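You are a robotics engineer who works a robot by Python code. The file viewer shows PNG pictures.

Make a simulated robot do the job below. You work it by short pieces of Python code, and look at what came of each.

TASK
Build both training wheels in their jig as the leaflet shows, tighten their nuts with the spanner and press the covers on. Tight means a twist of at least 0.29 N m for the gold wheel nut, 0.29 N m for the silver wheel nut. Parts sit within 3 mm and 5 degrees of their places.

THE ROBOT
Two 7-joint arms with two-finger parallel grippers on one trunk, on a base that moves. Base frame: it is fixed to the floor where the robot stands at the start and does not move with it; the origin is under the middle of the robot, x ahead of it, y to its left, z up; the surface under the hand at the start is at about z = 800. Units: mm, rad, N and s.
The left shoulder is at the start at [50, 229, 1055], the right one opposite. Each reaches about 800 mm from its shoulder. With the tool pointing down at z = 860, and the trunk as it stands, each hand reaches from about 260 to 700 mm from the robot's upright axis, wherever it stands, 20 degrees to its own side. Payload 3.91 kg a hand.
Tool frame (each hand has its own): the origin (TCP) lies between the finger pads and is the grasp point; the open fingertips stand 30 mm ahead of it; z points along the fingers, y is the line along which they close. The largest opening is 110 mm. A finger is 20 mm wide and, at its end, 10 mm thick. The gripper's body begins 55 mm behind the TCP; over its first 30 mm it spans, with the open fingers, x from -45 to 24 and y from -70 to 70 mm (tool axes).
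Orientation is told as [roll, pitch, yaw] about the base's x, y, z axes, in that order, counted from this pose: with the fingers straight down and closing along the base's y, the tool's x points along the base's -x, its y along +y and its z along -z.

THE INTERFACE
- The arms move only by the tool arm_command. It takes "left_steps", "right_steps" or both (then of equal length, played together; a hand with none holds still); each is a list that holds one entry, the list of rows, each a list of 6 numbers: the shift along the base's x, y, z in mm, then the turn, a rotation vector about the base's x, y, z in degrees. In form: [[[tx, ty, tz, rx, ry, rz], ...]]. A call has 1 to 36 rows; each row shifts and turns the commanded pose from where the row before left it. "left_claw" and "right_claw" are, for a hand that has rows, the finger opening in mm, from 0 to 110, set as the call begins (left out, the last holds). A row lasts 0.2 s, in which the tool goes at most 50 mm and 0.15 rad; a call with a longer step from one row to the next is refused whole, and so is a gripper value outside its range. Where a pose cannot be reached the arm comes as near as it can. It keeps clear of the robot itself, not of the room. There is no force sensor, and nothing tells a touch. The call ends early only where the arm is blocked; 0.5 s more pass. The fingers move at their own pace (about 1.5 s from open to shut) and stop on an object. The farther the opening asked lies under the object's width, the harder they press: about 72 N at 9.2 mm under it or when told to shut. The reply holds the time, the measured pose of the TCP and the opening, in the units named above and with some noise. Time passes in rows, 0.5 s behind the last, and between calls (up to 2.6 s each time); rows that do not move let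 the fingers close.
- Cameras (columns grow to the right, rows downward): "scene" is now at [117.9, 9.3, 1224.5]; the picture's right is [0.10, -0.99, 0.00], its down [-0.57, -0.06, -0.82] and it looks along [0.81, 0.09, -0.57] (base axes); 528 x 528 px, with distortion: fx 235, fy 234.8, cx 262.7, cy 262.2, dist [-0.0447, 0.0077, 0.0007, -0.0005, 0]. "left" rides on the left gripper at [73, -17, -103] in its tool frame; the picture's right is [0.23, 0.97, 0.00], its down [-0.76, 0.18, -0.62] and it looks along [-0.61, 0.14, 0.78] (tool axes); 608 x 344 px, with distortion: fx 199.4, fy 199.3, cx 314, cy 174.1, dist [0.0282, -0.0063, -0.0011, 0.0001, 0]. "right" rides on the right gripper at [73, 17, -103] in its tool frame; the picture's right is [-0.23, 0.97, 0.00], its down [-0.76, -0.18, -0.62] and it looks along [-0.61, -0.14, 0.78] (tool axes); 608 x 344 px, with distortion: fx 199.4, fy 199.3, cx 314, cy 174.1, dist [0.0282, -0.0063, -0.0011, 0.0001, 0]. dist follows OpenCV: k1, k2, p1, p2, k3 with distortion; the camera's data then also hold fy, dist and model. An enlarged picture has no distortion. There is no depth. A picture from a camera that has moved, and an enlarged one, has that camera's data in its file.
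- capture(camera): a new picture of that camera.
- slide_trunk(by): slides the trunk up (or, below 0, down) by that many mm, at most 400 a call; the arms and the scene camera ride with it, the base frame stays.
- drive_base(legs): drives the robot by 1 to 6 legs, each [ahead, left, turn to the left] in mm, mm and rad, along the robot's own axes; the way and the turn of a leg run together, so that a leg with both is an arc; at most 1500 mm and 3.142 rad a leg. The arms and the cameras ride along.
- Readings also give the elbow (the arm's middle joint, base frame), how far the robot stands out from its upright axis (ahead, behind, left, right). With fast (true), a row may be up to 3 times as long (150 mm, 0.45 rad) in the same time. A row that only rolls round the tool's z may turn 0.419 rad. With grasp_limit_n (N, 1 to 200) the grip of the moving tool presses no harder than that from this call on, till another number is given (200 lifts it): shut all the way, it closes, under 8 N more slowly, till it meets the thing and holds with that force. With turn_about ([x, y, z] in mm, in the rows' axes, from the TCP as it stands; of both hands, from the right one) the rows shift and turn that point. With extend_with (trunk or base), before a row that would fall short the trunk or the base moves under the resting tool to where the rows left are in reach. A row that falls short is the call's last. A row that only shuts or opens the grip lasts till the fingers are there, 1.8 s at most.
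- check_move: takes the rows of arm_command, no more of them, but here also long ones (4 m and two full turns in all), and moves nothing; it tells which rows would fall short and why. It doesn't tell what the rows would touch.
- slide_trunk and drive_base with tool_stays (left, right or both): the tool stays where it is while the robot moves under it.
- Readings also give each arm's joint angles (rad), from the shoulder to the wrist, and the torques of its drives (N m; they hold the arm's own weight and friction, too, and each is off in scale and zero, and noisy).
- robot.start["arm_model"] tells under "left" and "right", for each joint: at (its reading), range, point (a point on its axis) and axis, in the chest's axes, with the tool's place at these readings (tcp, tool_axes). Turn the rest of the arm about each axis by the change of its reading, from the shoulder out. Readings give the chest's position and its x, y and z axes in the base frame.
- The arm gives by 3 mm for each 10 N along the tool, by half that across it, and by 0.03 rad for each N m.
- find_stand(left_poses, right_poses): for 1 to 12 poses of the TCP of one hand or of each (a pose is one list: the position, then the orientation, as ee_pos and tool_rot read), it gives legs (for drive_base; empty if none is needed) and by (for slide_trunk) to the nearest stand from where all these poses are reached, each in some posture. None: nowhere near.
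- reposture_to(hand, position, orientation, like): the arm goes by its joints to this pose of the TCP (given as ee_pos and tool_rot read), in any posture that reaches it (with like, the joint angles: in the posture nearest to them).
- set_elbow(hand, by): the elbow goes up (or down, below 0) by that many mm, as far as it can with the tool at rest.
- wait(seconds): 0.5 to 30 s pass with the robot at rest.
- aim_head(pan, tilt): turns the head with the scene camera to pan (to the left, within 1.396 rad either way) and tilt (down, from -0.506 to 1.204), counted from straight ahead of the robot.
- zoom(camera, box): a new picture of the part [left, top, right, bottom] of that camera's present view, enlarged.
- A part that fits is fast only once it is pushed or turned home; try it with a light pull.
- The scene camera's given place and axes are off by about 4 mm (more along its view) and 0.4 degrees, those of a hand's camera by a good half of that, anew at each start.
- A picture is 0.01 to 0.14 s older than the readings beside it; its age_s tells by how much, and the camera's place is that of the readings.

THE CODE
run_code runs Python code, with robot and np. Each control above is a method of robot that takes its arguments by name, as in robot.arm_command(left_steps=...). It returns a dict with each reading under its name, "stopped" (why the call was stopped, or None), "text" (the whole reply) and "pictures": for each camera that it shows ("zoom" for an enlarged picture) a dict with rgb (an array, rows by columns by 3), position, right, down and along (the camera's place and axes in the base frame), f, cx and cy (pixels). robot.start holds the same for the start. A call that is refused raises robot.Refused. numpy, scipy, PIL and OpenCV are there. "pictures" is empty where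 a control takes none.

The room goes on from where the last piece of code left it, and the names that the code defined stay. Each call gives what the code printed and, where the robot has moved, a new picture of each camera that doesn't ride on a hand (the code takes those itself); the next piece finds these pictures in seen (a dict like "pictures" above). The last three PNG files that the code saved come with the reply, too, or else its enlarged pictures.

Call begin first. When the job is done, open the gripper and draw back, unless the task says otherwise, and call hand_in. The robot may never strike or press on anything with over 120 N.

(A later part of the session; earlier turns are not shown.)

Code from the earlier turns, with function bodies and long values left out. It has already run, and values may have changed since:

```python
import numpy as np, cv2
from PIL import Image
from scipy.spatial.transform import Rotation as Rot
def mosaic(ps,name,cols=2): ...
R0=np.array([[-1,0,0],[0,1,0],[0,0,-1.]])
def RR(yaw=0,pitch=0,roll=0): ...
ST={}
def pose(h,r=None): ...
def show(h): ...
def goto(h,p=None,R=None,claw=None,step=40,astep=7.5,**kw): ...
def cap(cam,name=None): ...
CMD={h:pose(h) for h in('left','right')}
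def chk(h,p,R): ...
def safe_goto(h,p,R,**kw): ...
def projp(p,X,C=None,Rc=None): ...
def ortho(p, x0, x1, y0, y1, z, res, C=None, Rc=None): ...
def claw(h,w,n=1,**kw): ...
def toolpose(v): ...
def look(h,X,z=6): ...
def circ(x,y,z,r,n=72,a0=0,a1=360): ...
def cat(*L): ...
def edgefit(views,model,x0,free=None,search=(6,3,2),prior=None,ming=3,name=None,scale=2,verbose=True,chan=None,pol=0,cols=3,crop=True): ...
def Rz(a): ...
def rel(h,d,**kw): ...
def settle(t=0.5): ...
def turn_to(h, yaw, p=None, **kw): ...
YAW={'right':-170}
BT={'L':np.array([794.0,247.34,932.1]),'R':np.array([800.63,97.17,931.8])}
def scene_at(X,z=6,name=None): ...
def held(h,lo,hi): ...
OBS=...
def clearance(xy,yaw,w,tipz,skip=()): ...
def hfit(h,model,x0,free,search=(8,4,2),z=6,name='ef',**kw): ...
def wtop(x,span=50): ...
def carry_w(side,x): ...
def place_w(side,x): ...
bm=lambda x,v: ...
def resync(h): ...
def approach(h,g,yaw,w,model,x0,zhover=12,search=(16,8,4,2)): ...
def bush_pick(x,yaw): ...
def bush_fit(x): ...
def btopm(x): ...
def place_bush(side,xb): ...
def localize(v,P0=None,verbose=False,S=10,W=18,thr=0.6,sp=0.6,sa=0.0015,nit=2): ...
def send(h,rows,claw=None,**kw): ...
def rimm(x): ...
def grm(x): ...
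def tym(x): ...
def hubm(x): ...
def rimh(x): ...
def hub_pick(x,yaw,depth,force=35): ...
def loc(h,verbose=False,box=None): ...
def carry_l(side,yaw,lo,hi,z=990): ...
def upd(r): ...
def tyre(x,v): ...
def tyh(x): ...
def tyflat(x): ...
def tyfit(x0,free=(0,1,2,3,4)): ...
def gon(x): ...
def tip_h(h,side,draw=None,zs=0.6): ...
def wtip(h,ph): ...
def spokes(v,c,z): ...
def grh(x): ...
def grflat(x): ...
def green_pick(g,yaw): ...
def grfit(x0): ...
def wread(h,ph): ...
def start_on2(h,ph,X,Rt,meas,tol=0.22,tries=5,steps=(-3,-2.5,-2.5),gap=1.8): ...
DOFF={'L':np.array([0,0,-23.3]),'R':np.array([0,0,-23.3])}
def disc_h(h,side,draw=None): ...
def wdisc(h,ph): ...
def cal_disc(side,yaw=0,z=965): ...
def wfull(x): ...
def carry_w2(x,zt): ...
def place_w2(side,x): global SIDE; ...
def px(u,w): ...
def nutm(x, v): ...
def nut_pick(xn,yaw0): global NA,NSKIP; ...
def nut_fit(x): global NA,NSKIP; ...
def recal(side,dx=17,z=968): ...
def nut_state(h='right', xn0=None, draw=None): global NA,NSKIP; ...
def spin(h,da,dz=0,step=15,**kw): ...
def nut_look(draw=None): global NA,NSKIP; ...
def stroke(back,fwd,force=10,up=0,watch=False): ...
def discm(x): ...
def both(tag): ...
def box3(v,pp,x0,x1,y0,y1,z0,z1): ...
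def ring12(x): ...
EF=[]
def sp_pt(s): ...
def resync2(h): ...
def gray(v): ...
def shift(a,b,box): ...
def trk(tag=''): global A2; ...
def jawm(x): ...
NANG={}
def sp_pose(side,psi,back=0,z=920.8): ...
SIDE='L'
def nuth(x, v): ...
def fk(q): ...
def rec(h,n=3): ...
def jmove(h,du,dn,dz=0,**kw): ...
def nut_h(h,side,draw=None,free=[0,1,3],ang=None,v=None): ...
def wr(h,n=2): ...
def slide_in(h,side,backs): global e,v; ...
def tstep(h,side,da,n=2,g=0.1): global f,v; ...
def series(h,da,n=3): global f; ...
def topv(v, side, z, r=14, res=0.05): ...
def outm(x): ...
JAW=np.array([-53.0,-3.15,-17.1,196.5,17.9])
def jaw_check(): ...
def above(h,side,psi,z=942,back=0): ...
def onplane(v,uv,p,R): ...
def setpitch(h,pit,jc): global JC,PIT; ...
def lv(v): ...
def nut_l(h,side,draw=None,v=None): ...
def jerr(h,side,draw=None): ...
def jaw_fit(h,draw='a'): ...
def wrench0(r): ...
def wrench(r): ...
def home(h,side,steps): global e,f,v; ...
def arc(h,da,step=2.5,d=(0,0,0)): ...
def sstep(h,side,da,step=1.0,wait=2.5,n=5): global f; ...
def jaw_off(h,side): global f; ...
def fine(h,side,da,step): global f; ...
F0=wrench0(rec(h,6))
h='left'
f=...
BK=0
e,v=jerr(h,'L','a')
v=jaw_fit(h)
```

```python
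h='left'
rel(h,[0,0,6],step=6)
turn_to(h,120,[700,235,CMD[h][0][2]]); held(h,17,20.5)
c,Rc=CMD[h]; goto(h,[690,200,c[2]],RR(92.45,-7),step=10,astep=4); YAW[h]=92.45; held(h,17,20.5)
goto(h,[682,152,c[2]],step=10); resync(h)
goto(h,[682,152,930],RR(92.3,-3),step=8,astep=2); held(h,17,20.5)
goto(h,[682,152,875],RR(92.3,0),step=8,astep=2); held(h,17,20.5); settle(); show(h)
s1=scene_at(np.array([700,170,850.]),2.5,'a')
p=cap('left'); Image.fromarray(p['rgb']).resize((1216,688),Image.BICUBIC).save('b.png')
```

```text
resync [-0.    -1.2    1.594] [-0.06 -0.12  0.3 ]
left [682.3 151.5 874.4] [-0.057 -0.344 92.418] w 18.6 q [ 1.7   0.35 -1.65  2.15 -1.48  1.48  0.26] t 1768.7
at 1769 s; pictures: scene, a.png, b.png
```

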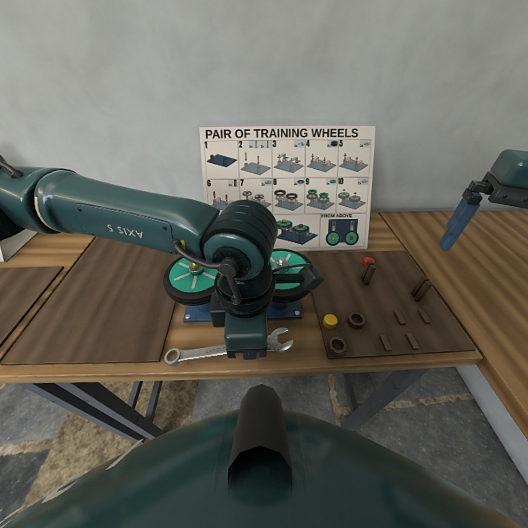

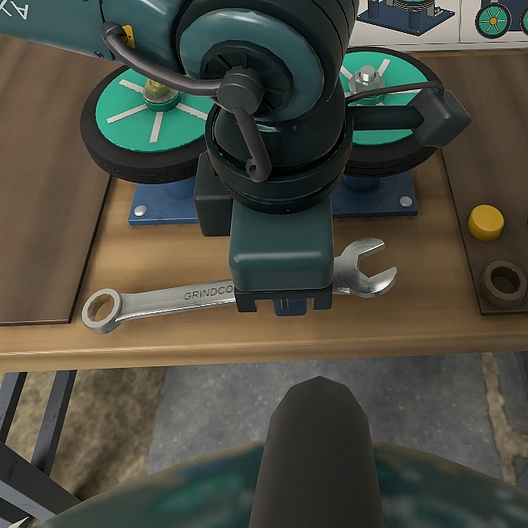

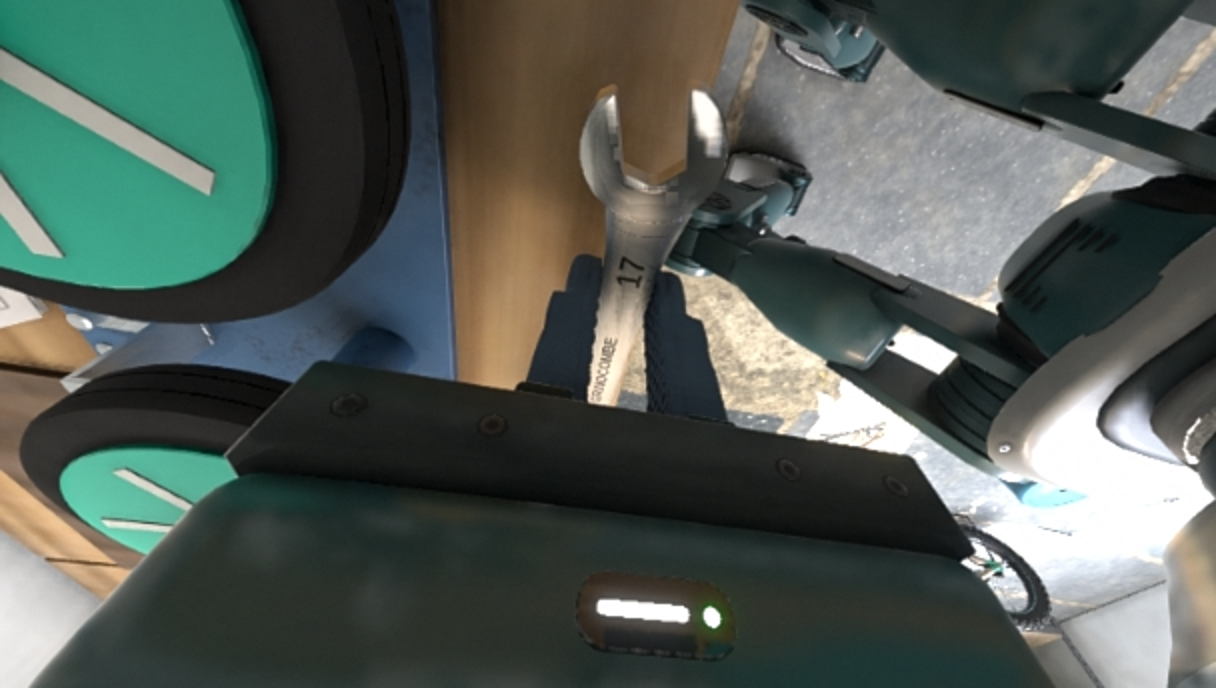

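```python
h='left'
goto(h,[682,155,850],step=6); print(pose(h)[0])
claw(h,0,grasp_limit_n=25)
for z in (845,840,836,833,831.5):
    goto(h,[682,155,z],step=3); p=pose(h)[0]; print(z,p,ST['left_gripper_width'])
    if p[2]-z>2.0: break
s1=scene_at(np.array([700,170,830.]),2.5,'a')
```

```text
[682.5 154.  849.2]
845 [682.7 154.  844.4] 19.0
840 [681.7 155.5 837.6] 19.0
836 [682.6 154.8 834.3] 19.0
833 [682.1 153.5 831.2] 19.0
831.5 [682.6 154.4 829. ] 19.0
at 1774 s; pictures: scene, a.png
```

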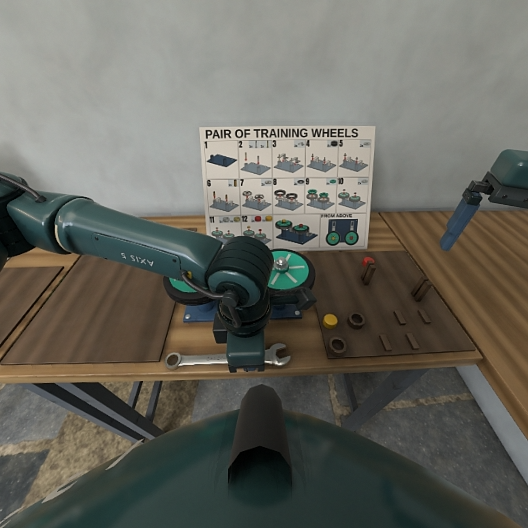

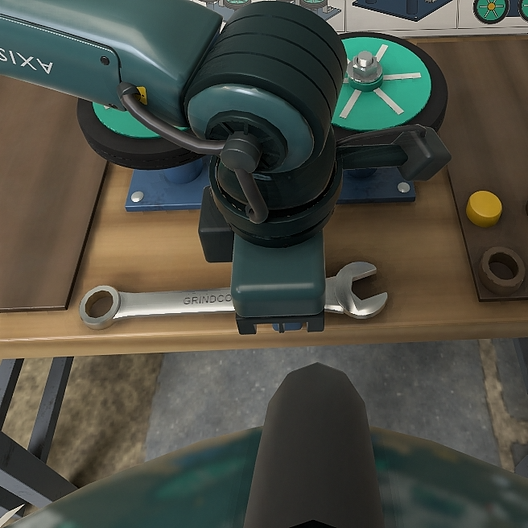

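```python
h='left'
claw(h,0,grasp_limit_n=1); settle(1); print(ST['left_gripper_width'])
claw(h,30,grasp_limit_n=20); settle()
rel(h,[0,0,45],step=8)
goto(h,[684,200,CMD[h][0][2]+25],step=10); settle(); show(h)
V5=look(h,np.array([680,190,805.]),1.0)
im,uv=ortho(V5,640,740,70,320,806,0.22,*V5['P']); im=im.copy()
for x in range(650,740,10): cv2.putText(im,str(x),(0,int((740-x)/0.22)+4),0,0.45,(255,255,0)); cv2.line(im,(30,int((740-x)/0.22)),(im.shape[1],int((740-x)/0.22)),(255,255,0),1) if x%20==0 else None
for y in range(80,320,20): cv2.putText(im,str(y),(int((320-y)/0.22)-12,12),0,0.45,(255,255,0))
Image.fromarray(im).save('b.png')
s1=scene_at(np.array([700,170,830.]),2.5,'a')
```

```text
19.4
left [684.2 199.6 900.1] [-0.229 -0.286 92.475] w 29.6 q [ 1.75  0.53 -1.6   2.25 -1.42  1.52  0.19] t 1780.9
at 1781 s; pictures: scene, b.png, a.png
```

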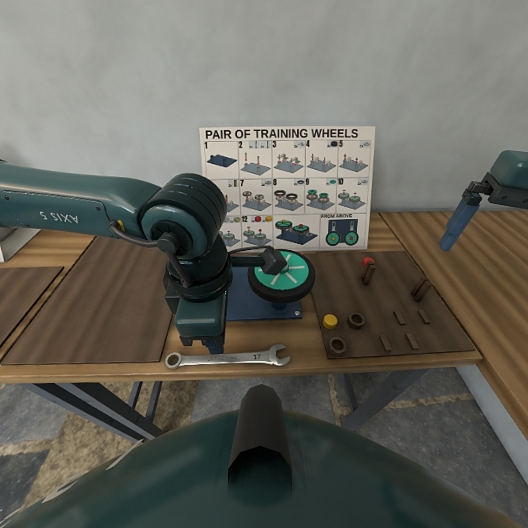

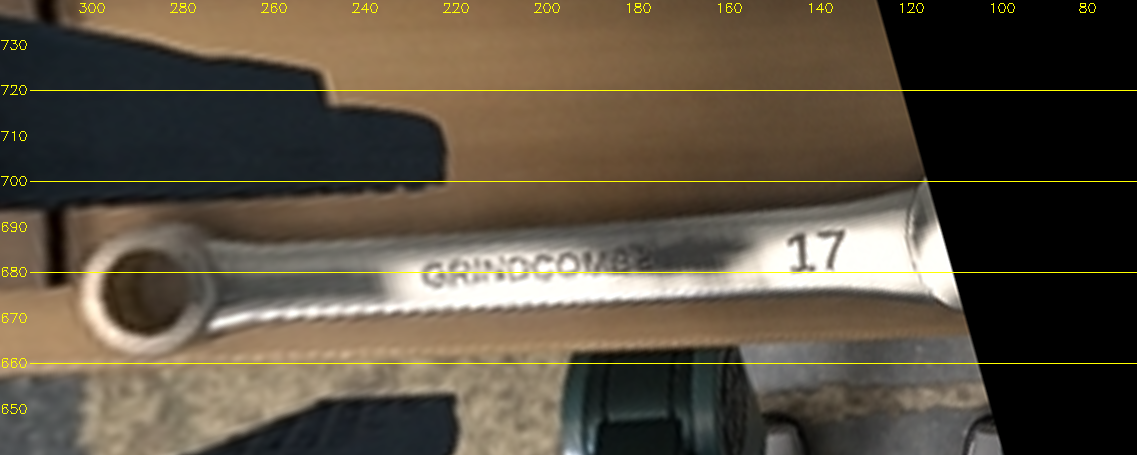

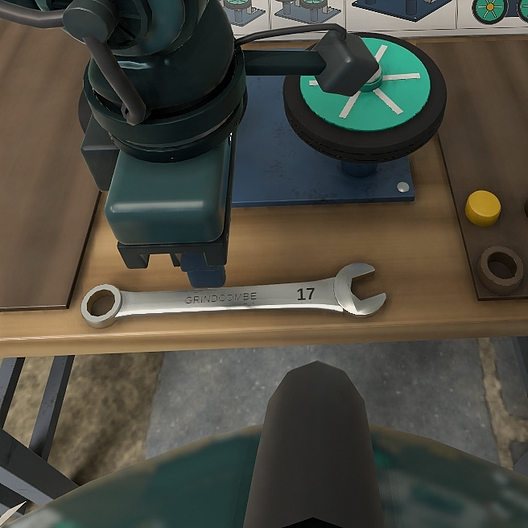

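```python
h='left'
resync(h)
goto(h,[682.4,180,870],RR(92.6),step=8); settle()
e=np.array([682.4,180,870])-pose(h)[0]; e[2]=0; rel(h,e)
for z in (850,840,834,831.5,830):
    goto(h,[*CMD[h][0][:2],z],step=6); p=pose(h)[0]; print(z,p)
    if p[2]-z>1.5 or p[2]<830: break
claw(h,0,grasp_limit_n=15); settle(); held(h,15,19.5); print(ST['left_gripper_width'])
rel(h,[0,0,2.5],step=3); rel(h,[10.5,-14,0],step=4); rel(h,[0,0,-2.3],step=3); print(pose(h)[0],ST['left_gripper_width'])
claw(h,30); settle()
rel(h,[0,0,70],step=10); goto(h,[693,166,1000],step=25)
goto(h,[720,400,1010],step=30)
s1=scene_at(np.array([740,170,830.]),2.2,'a')
s2=scene_at(np.array([1030,200,900.]),4,'b')
```

```text
resync [ 0.2 -0.5 -1.4] [ 0.3  -0.22  0.17]
850 [682.6 179.9 851.1]
840 [680.6 178.8 839.4]
834 [682.  178.2 834.6]
831.5 [682.9 179.6 831.1]
830 [683.1 179.6 830.8]
17.7
[693.3 164.9 830.9] 17.7
at 1797 s; pictures: scene, a.png, b.png
```

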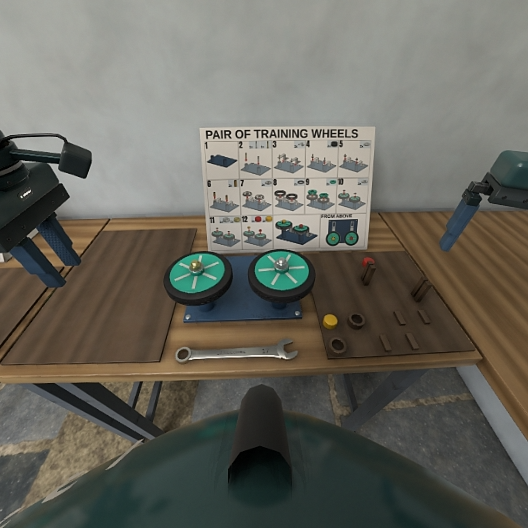

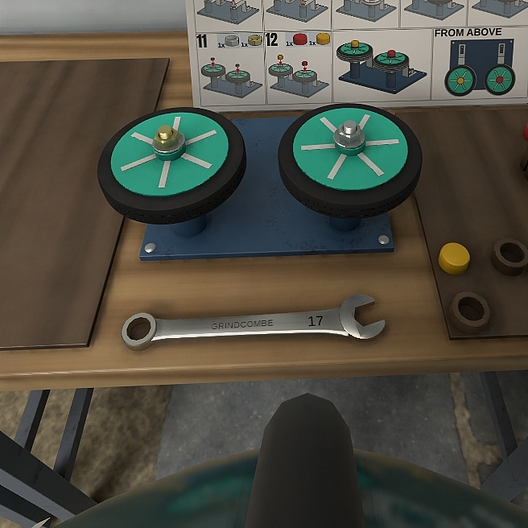

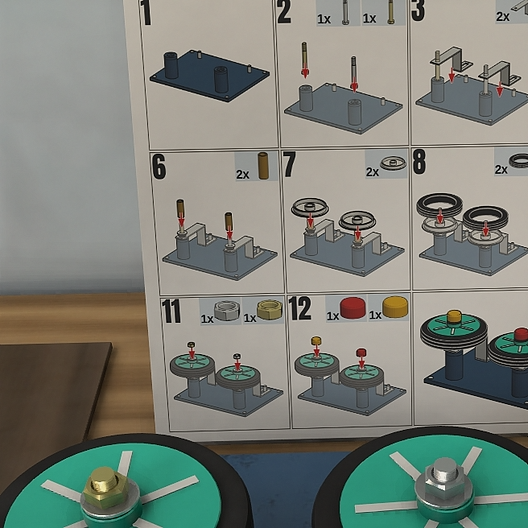

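```python
s2=scene_at(np.array([1010,60,850.]),6,'a')
v=scene_at(np.array([797,172,909.]),3)
im,uv=ortho(v,720,880,20,320,909,0.3,*v['P']); Image.fromarray(im).save('b.png')
```

```text
at 1797 s; pictures: a.png, b.png
```

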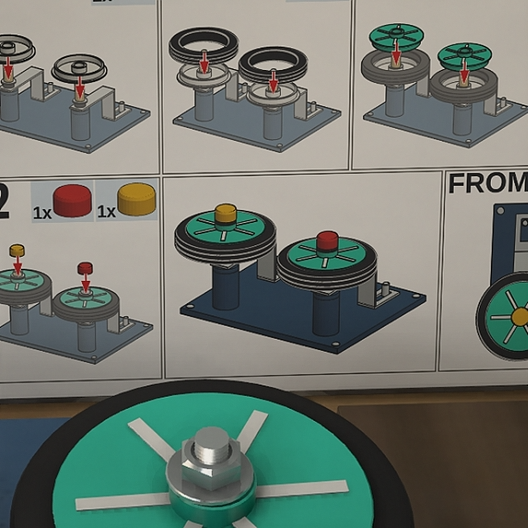

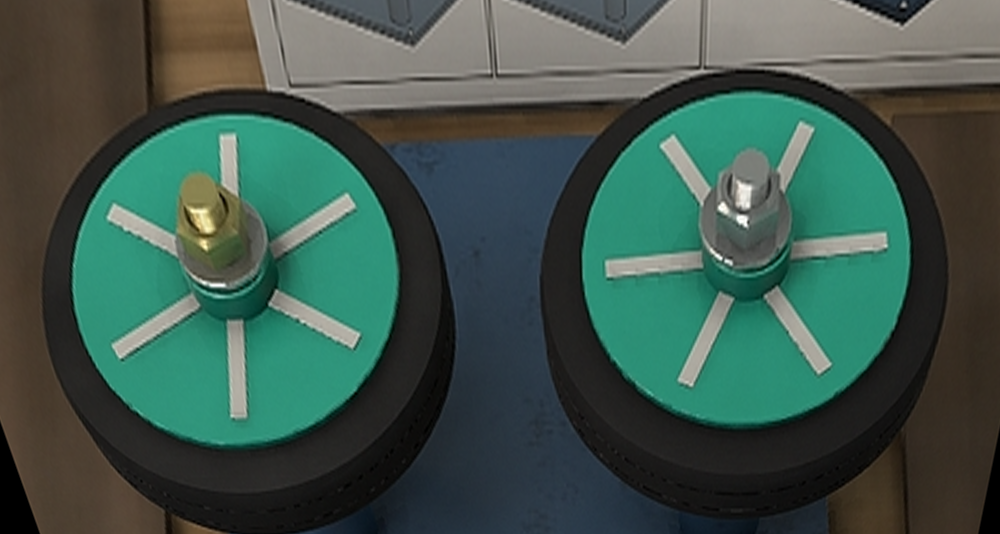

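```python
h='left'
def spokes(v,side):
    # direction of the spokes (mod 60) and the hub's place, from a rectified picture
    c=BT[side]; im,uv=ortho(v,c[0]-50,c[0]+50,c[1]-50,c[1]+50,909.3,0.2,*v['P']); f_=im.astype(np.float32)
    m=((f_[...,0]>0.8*f_[...,1])&(f_.sum(2)>240)).astype(np.uint8); yy,xx=np.mgrid[:500,:500]; rr=np.hypot(yy-250,xx-250)*0.2
    m[(rr<24)|(rr>44)]=0; n,lab,st,cen=cv2.connectedComponentsWithStats(m); out=[]
    for k in range(1,n):
        if 1000<st[k,4]<3500:
            P=np.argwhere(lab==k)*-0.2+50; w,V=np.linalg.eigh(np.cov(P.T))
            if w[1]>6*w[0]: out.append(round(np.degrees(np.arctan2(V[1,1],V[0,1]))%60,1))
    return out,im
def hub_turn(h,side,yaw,da):
    global SIDE
    SIDE=side
    turn_to(h,yaw,[*BT[side][:2],995],claw=38); resync(h)
    goto(h,[*BT[side][:2],968],RR(yaw),step=10); settle()
    t,R,v,x0=tip_h(h,side); print('tip in hand',t,x0); assert np.linalg.norm(t[:2])<4
    rel(h,Rz(yaw)@[t[0],t[1],0]+[0,0,941.5-pose(h)[0][2]],step=7); settle(); print(pose(h)[0])
    claw(h,0,grasp_limit_n=6); settle(); print('w',ST[h+'_gripper_width']); held(h,24,28)
    t0=rec(h,3)['tau'][6]
    n=int(np.ceil(abs(da)/10))
    for k in range(n):
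        spin(h,da/n,step=3); print('t7',round(ST[h+'_joint torques'][6]-t0,2))
    claw(h,38); settle(); rel(h,[0,0,55],step=10)
hub_turn(h,'L',92.6,-29.8)
goto(h,[720,400,1010],step=30)
v=scene_at(np.array([797,172,909.]),3)
im,uv=ortho(v,720,880,20,320,909,0.3,*v['P']); Image.fromarray(im).save('b.png')
print(spokes(v,'L')[0],spokes(v,'R')[0])
```

```text
resync [-1.071 -0.231 -0.4  ] [ 0.18 -0.22  0.13]
tip in hand [ -0.747   2.158 -35.481] [ -1.684   1.009 -37.003]
[793.1 247.6 940.6]
w 24.9
t7 0.01
t7 -0.13
t7 -0.17
Traceback (most recent call last):
  File "code208", line 29, in <module>
    print(spokes(v,'L')[0],spokes(v,'R')[0])
          ~~~~~~^^^^^^^
  File "code208", line 6, in spokes
    m[(rr<24)|(rr>44)]=0; n,lab,st,cen=cv2.connectedComponentsWithStats(m); out=[]
    ~^^^^^^^^^^^^^^^^^
IndexError: boolean index did not match indexed array along axis 1; size of axis is 501 but size of corresponding boolean axis is 500
at 1814 s; pictures: scene, b.png
```

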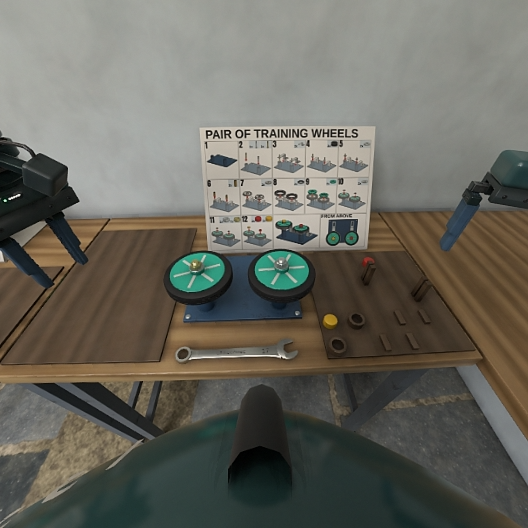

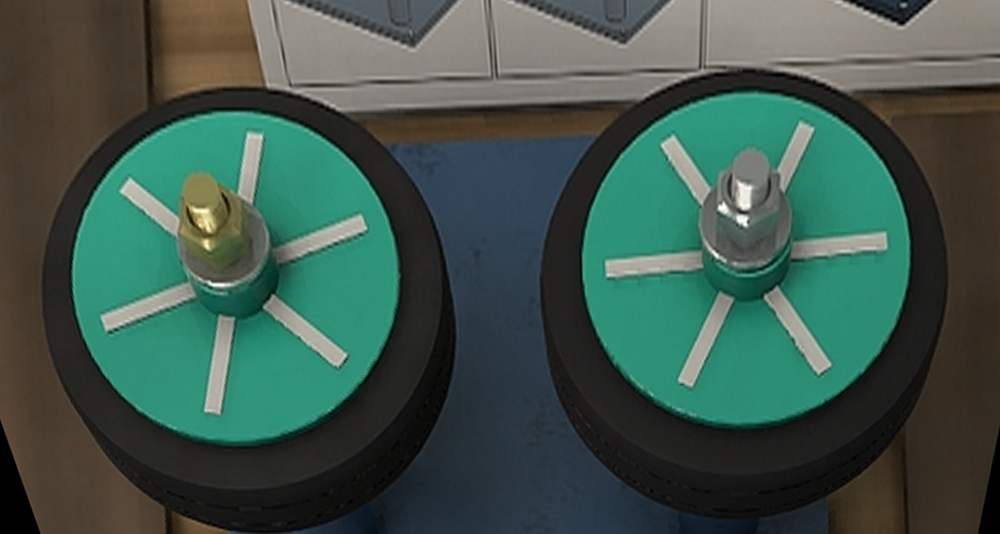

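```python
settle(3)
a=scene_at(BT['L']-[0,0,25],6); b=scene_at(BT['R']-[0,0,25],6)
mosaic([a,b],'a',2)
def crop(v,X,hw=60,sc=4):
    u=projp(v,np.array(X,float),*v['P'])[0]; A=np.array([[sc,0,hw*sc-sc*u[0]],[0,sc,hw*sc-sc*u[1]]]); return cv2.warpAffine(v['rgb'],A,(2*hw*sc,2*hw*sc),flags=cv2.INTER_CUBIC)
mosaic([crop(a,BT['L']-[0,0,12],70),crop(b,BT['R']-[0,0,12],70)],'b',2)
```

```text
at 1817 s; pictures: scene, a.png, b.png
```

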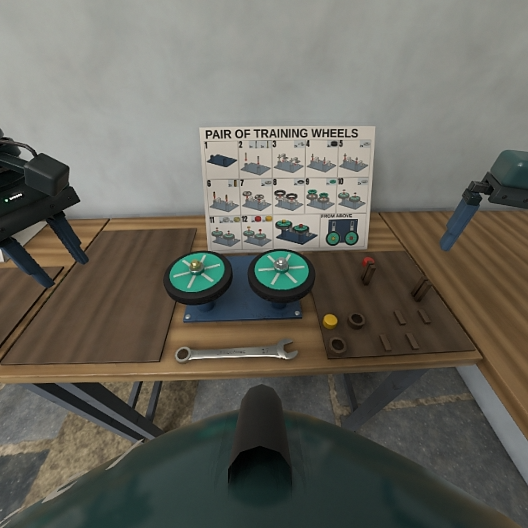

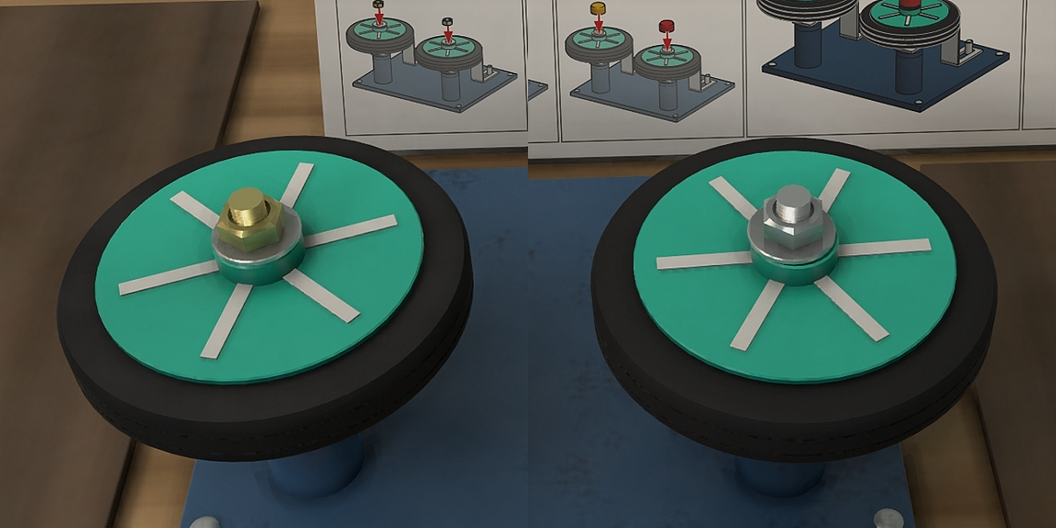

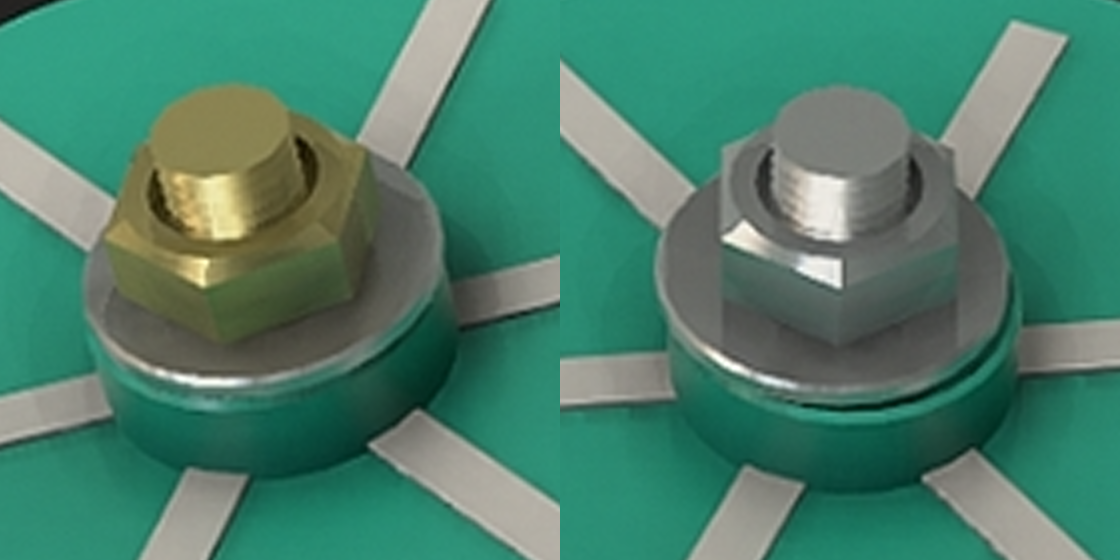

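```python
h='left'
def spokes(v,side):
    c=BT[side]; im,uv=ortho(v,c[0]-50,c[0]+50,c[1]-50,c[1]+50,909.3,0.2,*v['P']); im=im[:500,:500]; f_=im.astype(np.float32)
    m=((f_[...,0]>0.8*f_[...,1])&(f_.sum(2)>240)).astype(np.uint8); yy,xx=np.mgrid[:500,:500]; rr=np.hypot(yy-250,xx-250)*0.2
    m[(rr<24)|(rr>44)]=0; n,lab,st,cen=cv2.connectedComponentsWithStats(m); out=[]
    for k in range(1,n):
        if 1000<st[k,4]<3500:
            P=np.argwhere(lab==k)*-0.2+50; w,V=np.linalg.eigh(np.cov(P.T))
            if w[1]>6*w[0]: out.append(round(float(np.degrees(np.arctan2(V[1,1],V[0,1]))%60),1))
    return out,im
v=scene_at(np.array([797,172,909.]),3); print(spokes(v,'L')[0],spokes(v,'R')[0])
def rim_turn(h,side,yaw,da):
    turn_to(h,yaw,[*BT[side][:2],995],claw=104); resync(h)
    goto(h,[*BT[side][:2],968],RR(yaw),step=10); settle()
    t,R,v,x0=tip_h(h,side); print('tip in hand',t,x0); assert np.linalg.norm(t[:2])<4
    rel(h,Rz(yaw)@[t[0],t[1],0]+[0,0,941-pose(h)[0][2]],step=7); settle(); b=pose(h)[0][2]-CMD[h][0][2]
    for dz in (-2.5,-1.5,-1,-0.7):
        rel(h,[0,0,dz],step=3); z=pose(h)[0][2]; print(z,z-CMD[h][0][2]-b)
        if z-CMD[h][0][2]-b>1.0 or z<936.2: break
    claw(h,0,grasp_limit_n=5); settle(); print('w',ST[h+'_gripper_width'])
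    if ST[h+'_gripper_width']<92: claw(h,104); raise RuntimeError('missed the rim')
    t0=rec(h,3)['tau'][6]; n=int(np.ceil(abs(da)/7))
    for k in range(n):
        spin(h,da/n,step=3); print('t7',round(ST[h+'_joint torques'][6]-t0,2))
    claw(h,104); settle(); rel(h,[0,0,58],step=10)
rim_turn(h,'L',92.6,-19)
goto(h,[720,400,1010],step=30)
v=scene_at(np.array([797,172,909.]),3)
im,uv=ortho(v,720,880,20,320,909,0.3,*v['P']); Image.fromarray(im).save('b.png')
print(spokes(v,'L')[0],spokes(v,'R')[0])
```

```text
[50.8, 51.6, 50.6, 51.8] [34.3, 35.8, 36.1, 34.4, 34.8]
  resync [2.229 1.169 1.2  ] [ 0.12 -0.17  0.39]
tip in hand [ -0.766   0.756 -33.676] [ -0.647  -0.577 -33.655]
939.8 1.1999999999999318
w 75.4
Traceback (most recent call last):
  File "code210", line 26, in <module>
    rim_turn(h,'L',92.6,-19)
    ~~~~~~~~^^^^^^^^^^^^^^^^
  File "code210", line 21, in rim_turn
    if ST[h+'_gripper_width']<92: claw(h,104); raise RuntimeError('missed the rim')
                                               ^^^^^^^^^^^^^^^^^^^^^^^^^^^^^^^^^^^^
RuntimeError: missed the rim
at 1829 s; pictures: scene, 3258_zoom.png, 3264_zoom.png
```

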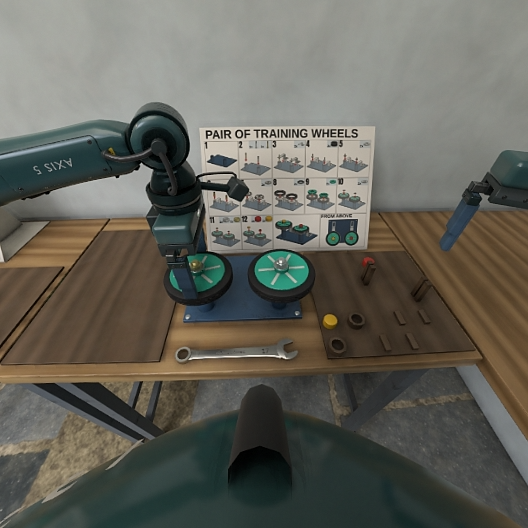

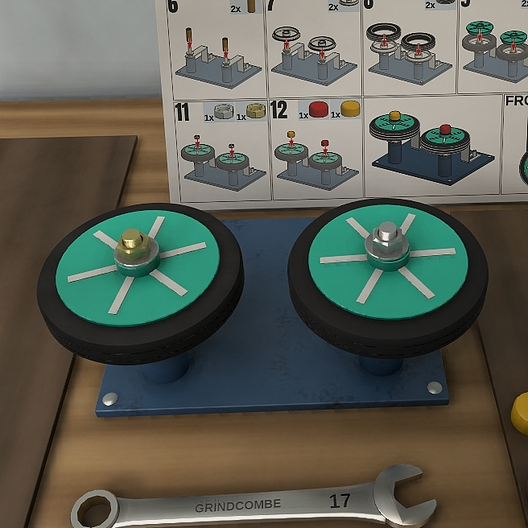

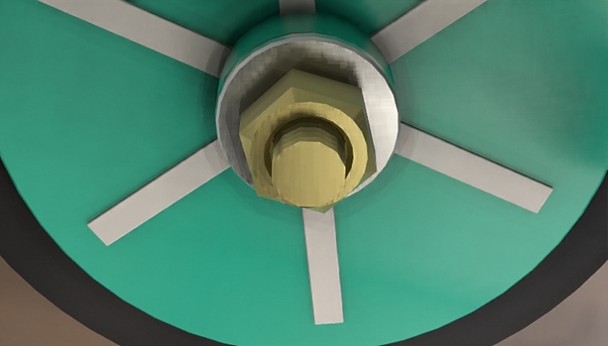

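```python
h='left'
settle(1); print(ST['left_gripper_width'],pose(h)[0],CMD[h][0])
for dz in (-1.5,-1.2,-0.8,-0.7):
    rel(h,[0,0,dz],step=3); z=pose(h)[0][2]; print(z,CMD[h][0][2],np.round(ST['left_joint torques'],1))
    if z<936.6: break
claw(h,0,grasp_limit_n=5); settle(); print('w',ST[h+'_gripper_width'])
if ST[h+'_gripper_width']<92: claw(h,104); raise RuntimeError('missed the rim')
t0=rec(h,3)['tau'][6]
for k in range(3):
    spin(h,-18.6/3,step=3); print('t7',round(ST[h+'_joint torques'][6]-t0,2),ST[h+'_gripper_width'])
claw(h,104); settle(); rel(h,[0,0,58],step=10)
goto(h,[720,400,1010],step=30)
v=scene_at(np.array([797,172,909.]),3)
im,uv=ortho(v,720,880,20,320,909,0.3,*v['P']); Image.fromarray(im).save('b.png')
print(spokes(v,'L')[0],spokes(v,'R')[0])
```

```text
103.6 [794.4 247.7 939.9] [793.55  246.632 940.6  ]
938.2 939.1 [16.6 -0.3  5.2 -0.4 -0.1 -0.1 -0.1]
936.3 937.9 [16.6  0.1  5.2 -0.1 -0.1 -0.1 -0.1]
w 92.1
t7 -0.03 92.1
t7 -0.05 92.1
t7 -0.04 92.1
[29.1, 28.9, 28.8, 29.4, 29.1] [34.3, 35.6, 36.1, 34.5, 34.7]
at 1841 s; pictures: scene, b.png
```

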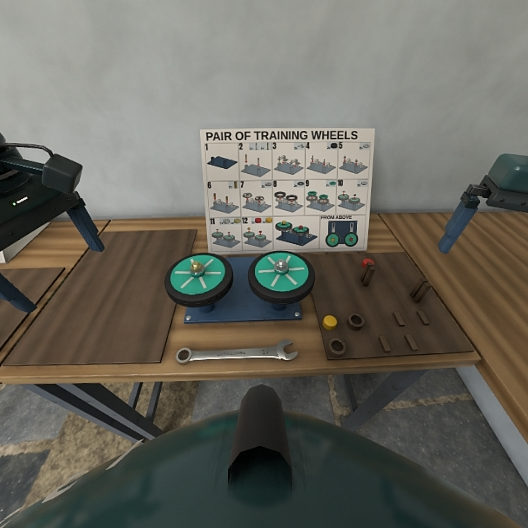

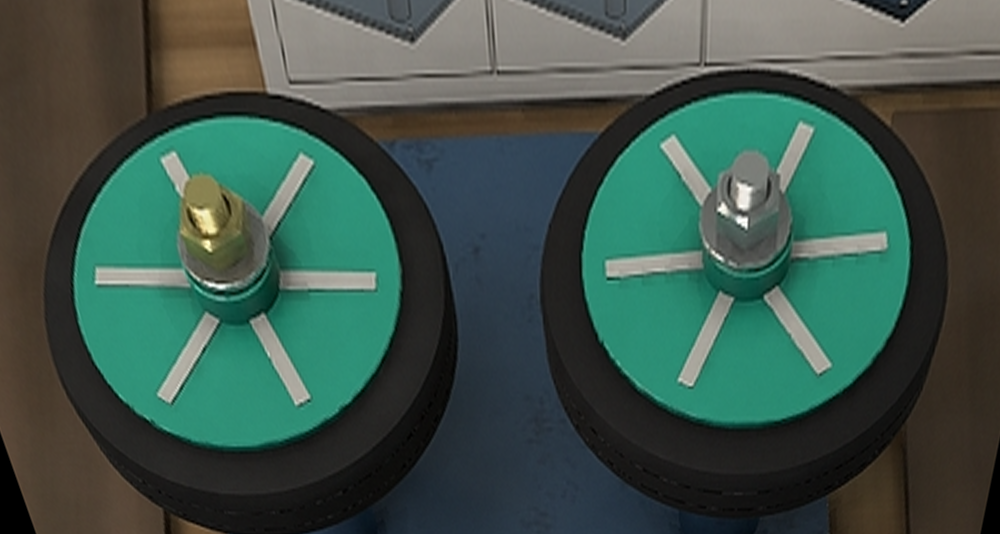

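```python
h='right'; AZ=-13
resync(h); print(YAW[h])
for yw in (-125,-130,-135,-140): print(yw,clearance((752.3,2.7),yw,38,807,skip=[k for k in OBS if 'yel' in k.lower()]))
print(list(OBS.keys()))
turn_to(h,-135,[752.3,2.7,1000],claw=38,grasp_limit_n=20); resync(h)
goto(h,[752.3,2.7,905],RR(-135),step=15); settle(); show(h)
v=look(h,np.array([752.3,2.7,815.]),4); Image.fromarray(v['rgb']).resize((1216,688),Image.BICUBIC).save('b.png')
s=scene_at(np.array([780,40,920.]),2.5,'a')
```

```text
resync [ 1.7 -0.2  1.1] [ 0.09 -0.09  0.18]
-20
-125 (0.0, 'ycap')
-130 (0.0, 'ycap')
-135 (0.0, 'ycap')
-140 (0.0, 'ycap')
['cup1', 'cup2', 'ycap', 'A', 'B', 'C', 'D', 'rcap', 'st1', 'st2']
  resync [-0.4  0.9  0.1] [0.16 0.08 0.07]
right [753.6   2.4 905.3] [  -0.172    0.057 -134.932] w 37.9 q [ 1.76  0.72 -1.64  2.1  -1.42  1.54  0.59] t 1848.0
at 1848 s; pictures: scene, b.png, a.png
```

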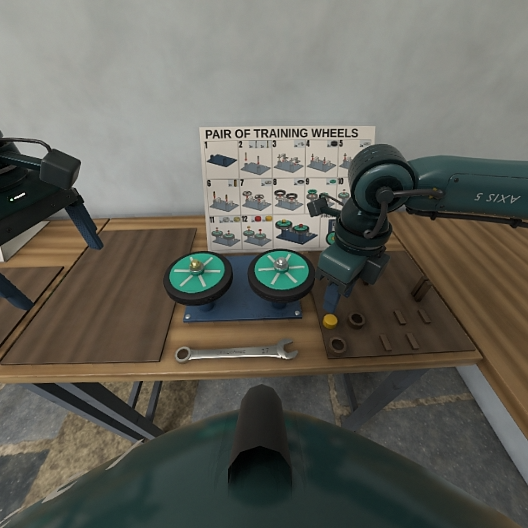

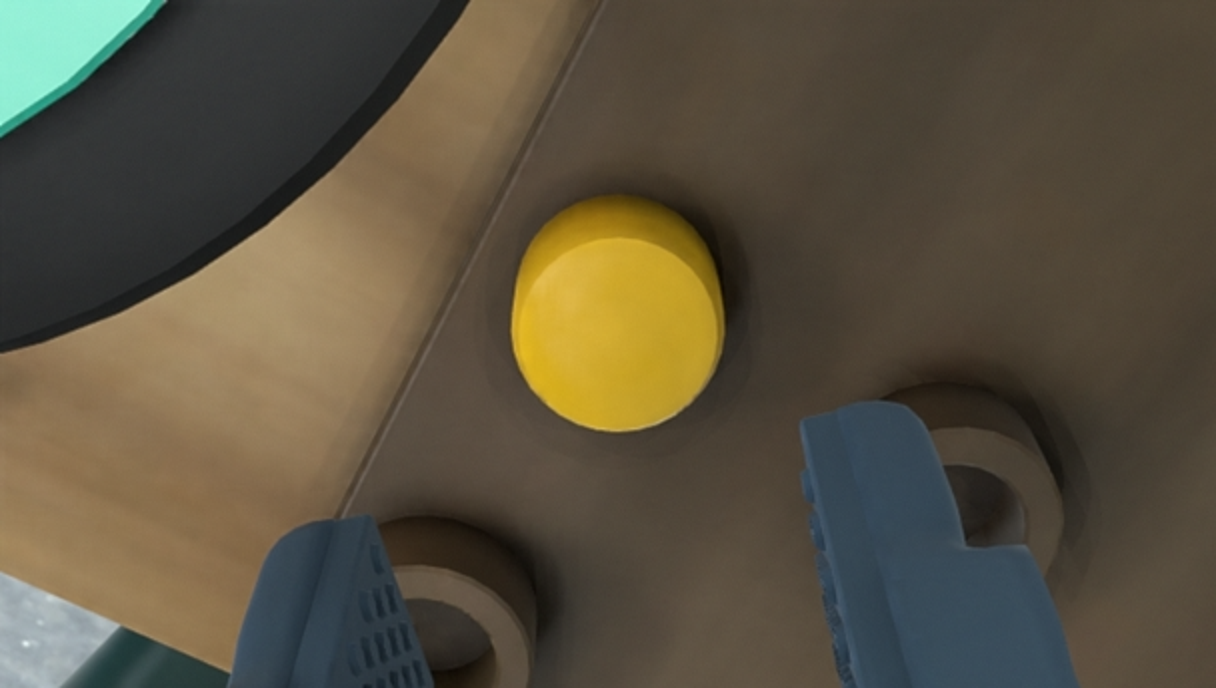

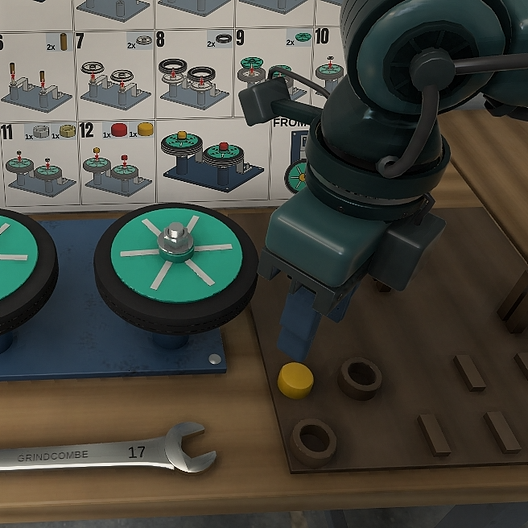

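```python
h='right'
va=v
goto(h,[752.3,2.7,862],step=8); settle()
vb=look(h,np.array([752.3,2.7,812.]),5)
def covw(x,v):
    # x,y,ztop,r,h in the frame of the view; silhouettes
    C=v['P'][0]; a=np.degrees(np.arctan2(x[1]-C[1],x[0]-C[0]))
    return cat(circ(x[0],x[1],x[2]-0.5,x[3],30,a-80,a+80),circ(x[0],x[1],x[2]-x[4]+0.4,x[3],30,a+100,a+260))
EF.clear()
for vv in (va,vb):
    def m(x,v): return covw([x[0],x[1],805+x[3],x[2],x[3]],v)
    xx=edgefit([vv],m,[752.3,2.7,12.5,13],search=(14,8,4,2),name='a')
print(clearance(xx[:2],-135,38,807,skip=['ycap']))
s=scene_at(np.array([780,40,900.]),3.5,'b')
```

```text
fit [753.253   2.338  12.973  11.922] n 60 med px 0.13 inl 1.0
fit [752.456   1.605  13.088  12.141] n 60 med px 0.13 inl 1.0
(10.2, 'cup2')
at 1850 s; pictures: scene, a.png, b.png
```

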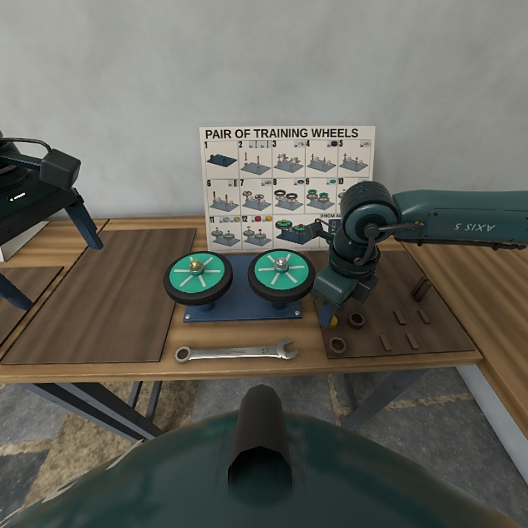

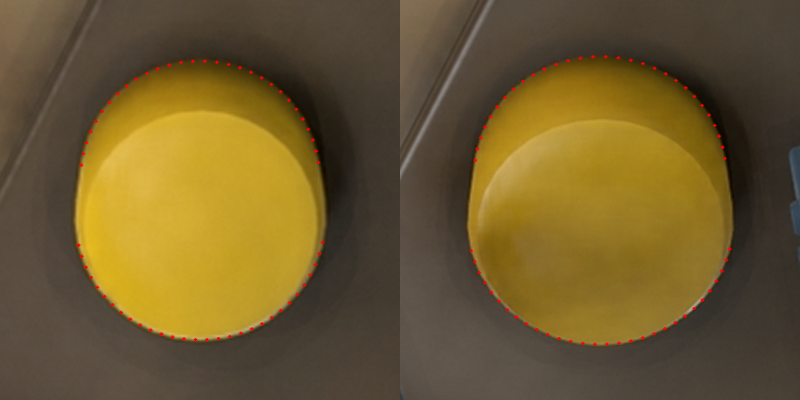

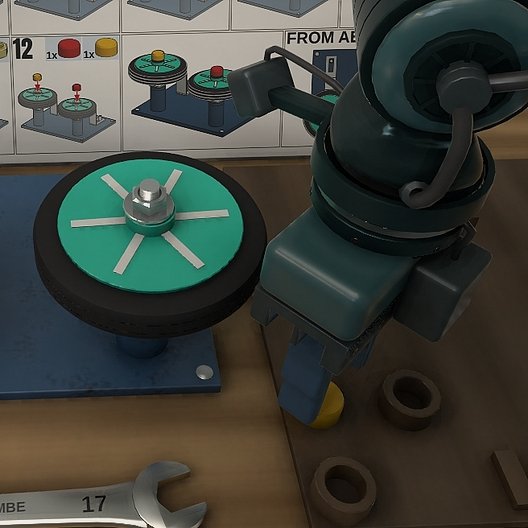

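```python
h='right'
HC=12.1
def covh(x,v): return covw([x[0],x[1],x[2],13.05,HC],v)
p,R=toolpose(vb); x0=R0@R.T@(np.array([*xx[:2],805+HC])-p); print(x0)
rel(h,Rz(-135)@[x0[0],x0[1],0]+[0,0,843-p[2]],step=5); settle()
EF.clear(); v,x=hfit(h,covh,[0,0,805+HC-pose(h)[0][2]],(0,1),search=(12,6,3,2),name='a'); print(pose(h)[0])
rel(h,Rz(-135)@[x[0]*0.7,x[1]*0.7,0]+[0,0,836.8-pose(h)[0][2]],step=3); settle(); zg=pose(h)[0][2]; print(pose(h)[0])
claw(h,0,grasp_limit_n=20); settle(); show(h)
v,CX=hfit(h,covh,[0,0,805+HC-zg],(0,1),search=(12,6,3,2),name='a')
rel(h,[0,0,20],step=6); goto(h,[*CMD[h][0][:2],990],step=15); held(h,24,27)
v,x=hfit(h,covh,CX,(0,1),search=(6,3,2),name='a')
```

```text
[  1.39    0.62  -45.513]
fit [ -0.397   0.209 -25.7  ] n 60 med px 0.25 inl 0.8
[752.    0.3 842.8]
[752.9   1.4 836.3]
right [752.9   1.4 836.4] [  -0.172    0.057 -134.932] w 25.4 q [ 1.63  0.72 -1.73  2.11 -1.59  1.44  0.6 ] t 1855.1
fit [ -0.422  -0.143 -19.2  ] n 57 med px 0.26 inl 0.84
fit [ -0.429  -0.136 -19.2  ] n 56 med px 0.26 inl 0.71
at 1859 s; pictures: scene, a.png
```

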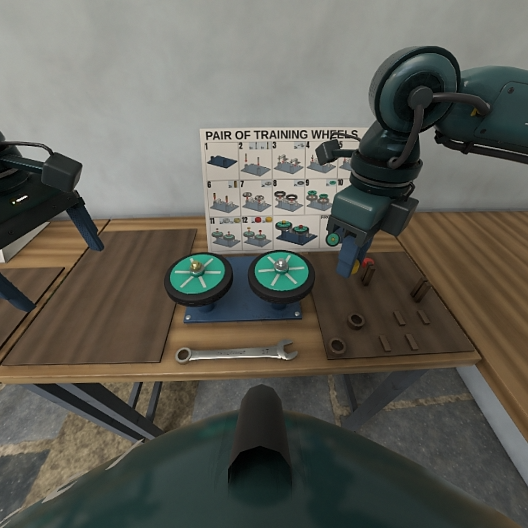

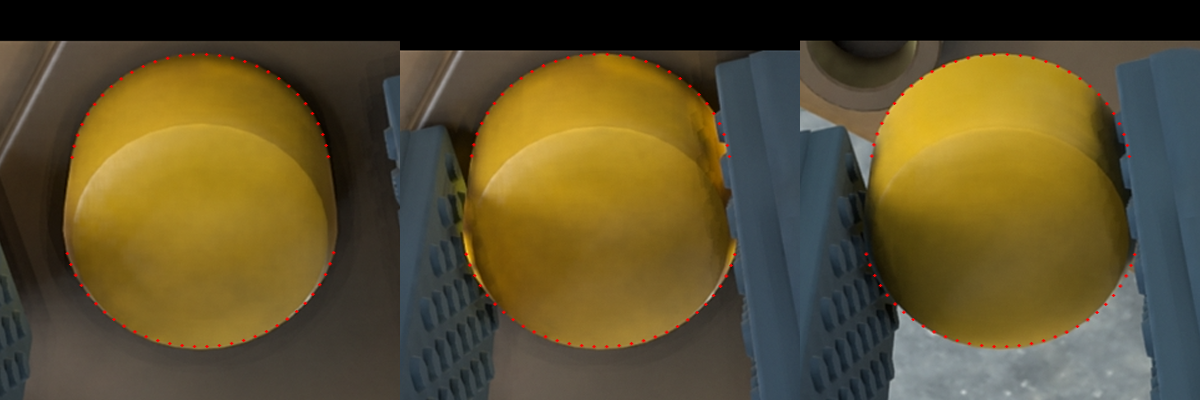

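```python
h='right'
resync(h)
C=np.array(cap('scene')['position']); print(C)
c0,Rc0=CMD[h]
for P,az,tilt in (([720,-60,1090],115,70),([720,-60,1090],115,80),([700,-80,1130],120,75),([740,-100,1060],120,65)):
    ax=np.array([np.cos(np.radians(az-90)),np.sin(np.radians(az-90)),0]); Rt=Rot.from_rotvec(ax*tilt,degrees=True).as_matrix()@Rc0
    d=Rt[:,2]; u=C-np.array(P); u/=np.linalg.norm(u)
    print(P,d.round(2),'off',np.degrees(np.arccos(d@u)).round(0),chk(h,P,Rt)[:200])
```

```text
resync [ 1.444 -0.071 -1.2  ] [0.16 0.08 0.07]
[ 496.3  130.2 1213.6]
[720, -60, 1090] [-0.4   0.85 -0.34] off 49.0 every row is in reach
[720, -60, 1090] [-0.42  0.89 -0.17] off 41.0 every row is in reach
[700, -80, 1130] [-0.48  0.84 -0.26] off 34.0 every row is in reach
[740, -100, 1060] [-0.45  0.78 -0.42] off 52.0 every row is in reach
at 1859 s; pictures: scene
```

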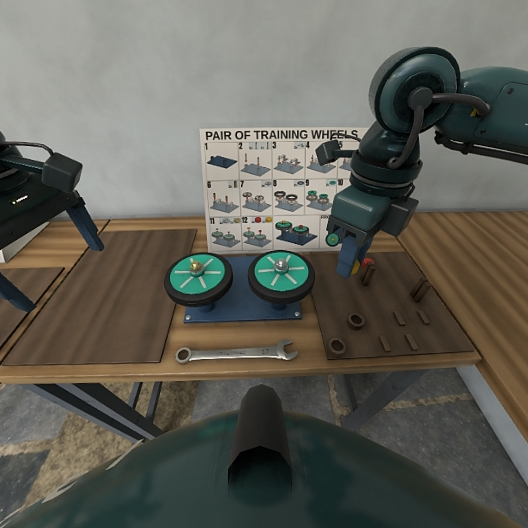

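```python
h='right'
P=[760,-70,1085]; az=120; tilt=78
ax=np.array([np.cos(np.radians(az-90)),np.sin(np.radians(az-90)),0]); Rt=Rot.from_rotvec(ax*tilt,degrees=True).as_matrix()@Rc0
goto(h,[760,-50,1010],step=12)
safe_goto(h,P,Rt,step=10,astep=4); held(h,24,27); settle()
p,R=pose(h); X=p+R@R0@np.array([0,0,-30.])
sc=scene_at(X,6); Image.fromarray(crop(sc,X,100,4)).save('a.png')
```

```text
at 1865 s; pictures: scene, a.png
```

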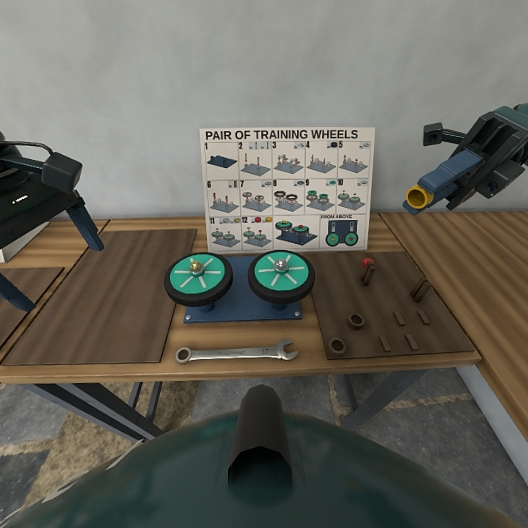

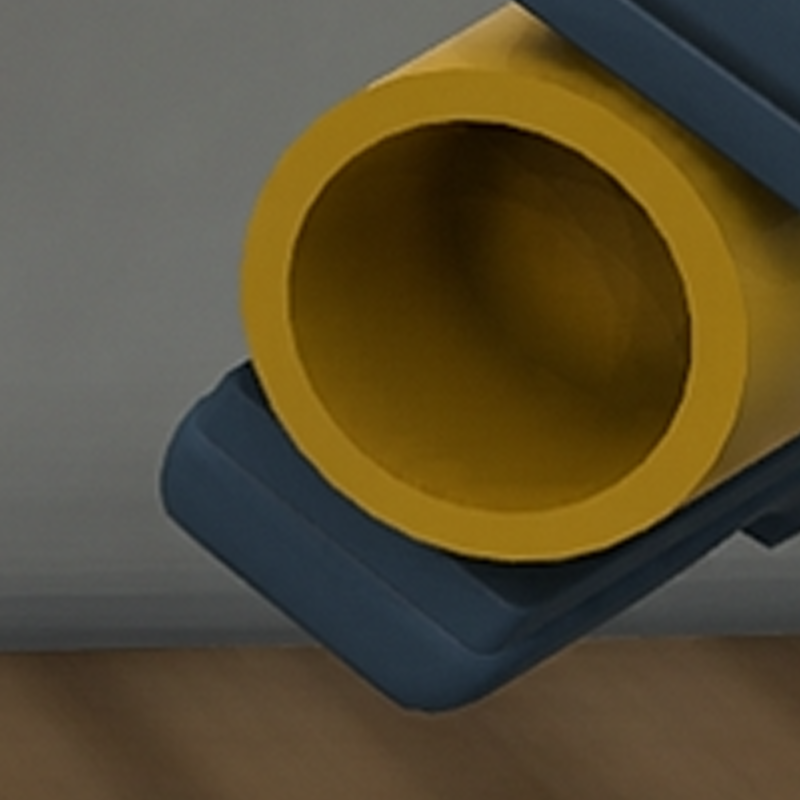

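```python
h='right'
safe_goto(h,[760,-50,1010],RR(-135),step=10,astep=4); held(h,24,27); YAW[h]=-135
turn_to(h,-90,[775,60,1005]); resync(h)
goto(h,[*BT['L'][:2],1005],RR(-90),step=15); held(h,24,27); settle(); show(h)
SIDE='L'; EF.clear()
v,x=hfit(h,covh,CX,(0,1),search=(6,3,2),name='a')
t,R,v,x0=tip_h(h,'L','a'); print(t,x0)
print(DOFF)
DOFF['L']=np.array([0,0,-20.6])
d,R,v,d0=disc_h(h,'L','a'); print(d,d0)
```

```text
resync [-1.5 -1.1  0.5] [ 0.29  0.06 -0.07]
right [ 794.   246.4 1005.5] [ -0.115   0.286 -90.126] w 25.3 q [ 1.87 -0.12 -1.48  1.25 -1.3   1.71 -0.17] t 1875.4
fit [ -0.793  -0.036 -19.2  ] n 54 med px 0.41 inl 0.74
fit [ -0.462  -0.844 -73.314  88.673   5.03 ] n 54 med px 0.17 inl 0.96
[ -0.462  -0.844 -73.314] [ -0.709   0.51  -73.289]
{'L': array([ -0.302,  -0.546, -22.503]), 'R': array([ -0.295,  -1.038, -20.59 ])}
fit [ -0.355  -1.995 -94.489] n 90 med px 0.08 inl 1.0
[ -0.355  -1.995 -94.489] [ -0.62    0.543 -93.889]
at 1875 s; pictures: scene, a.png
```

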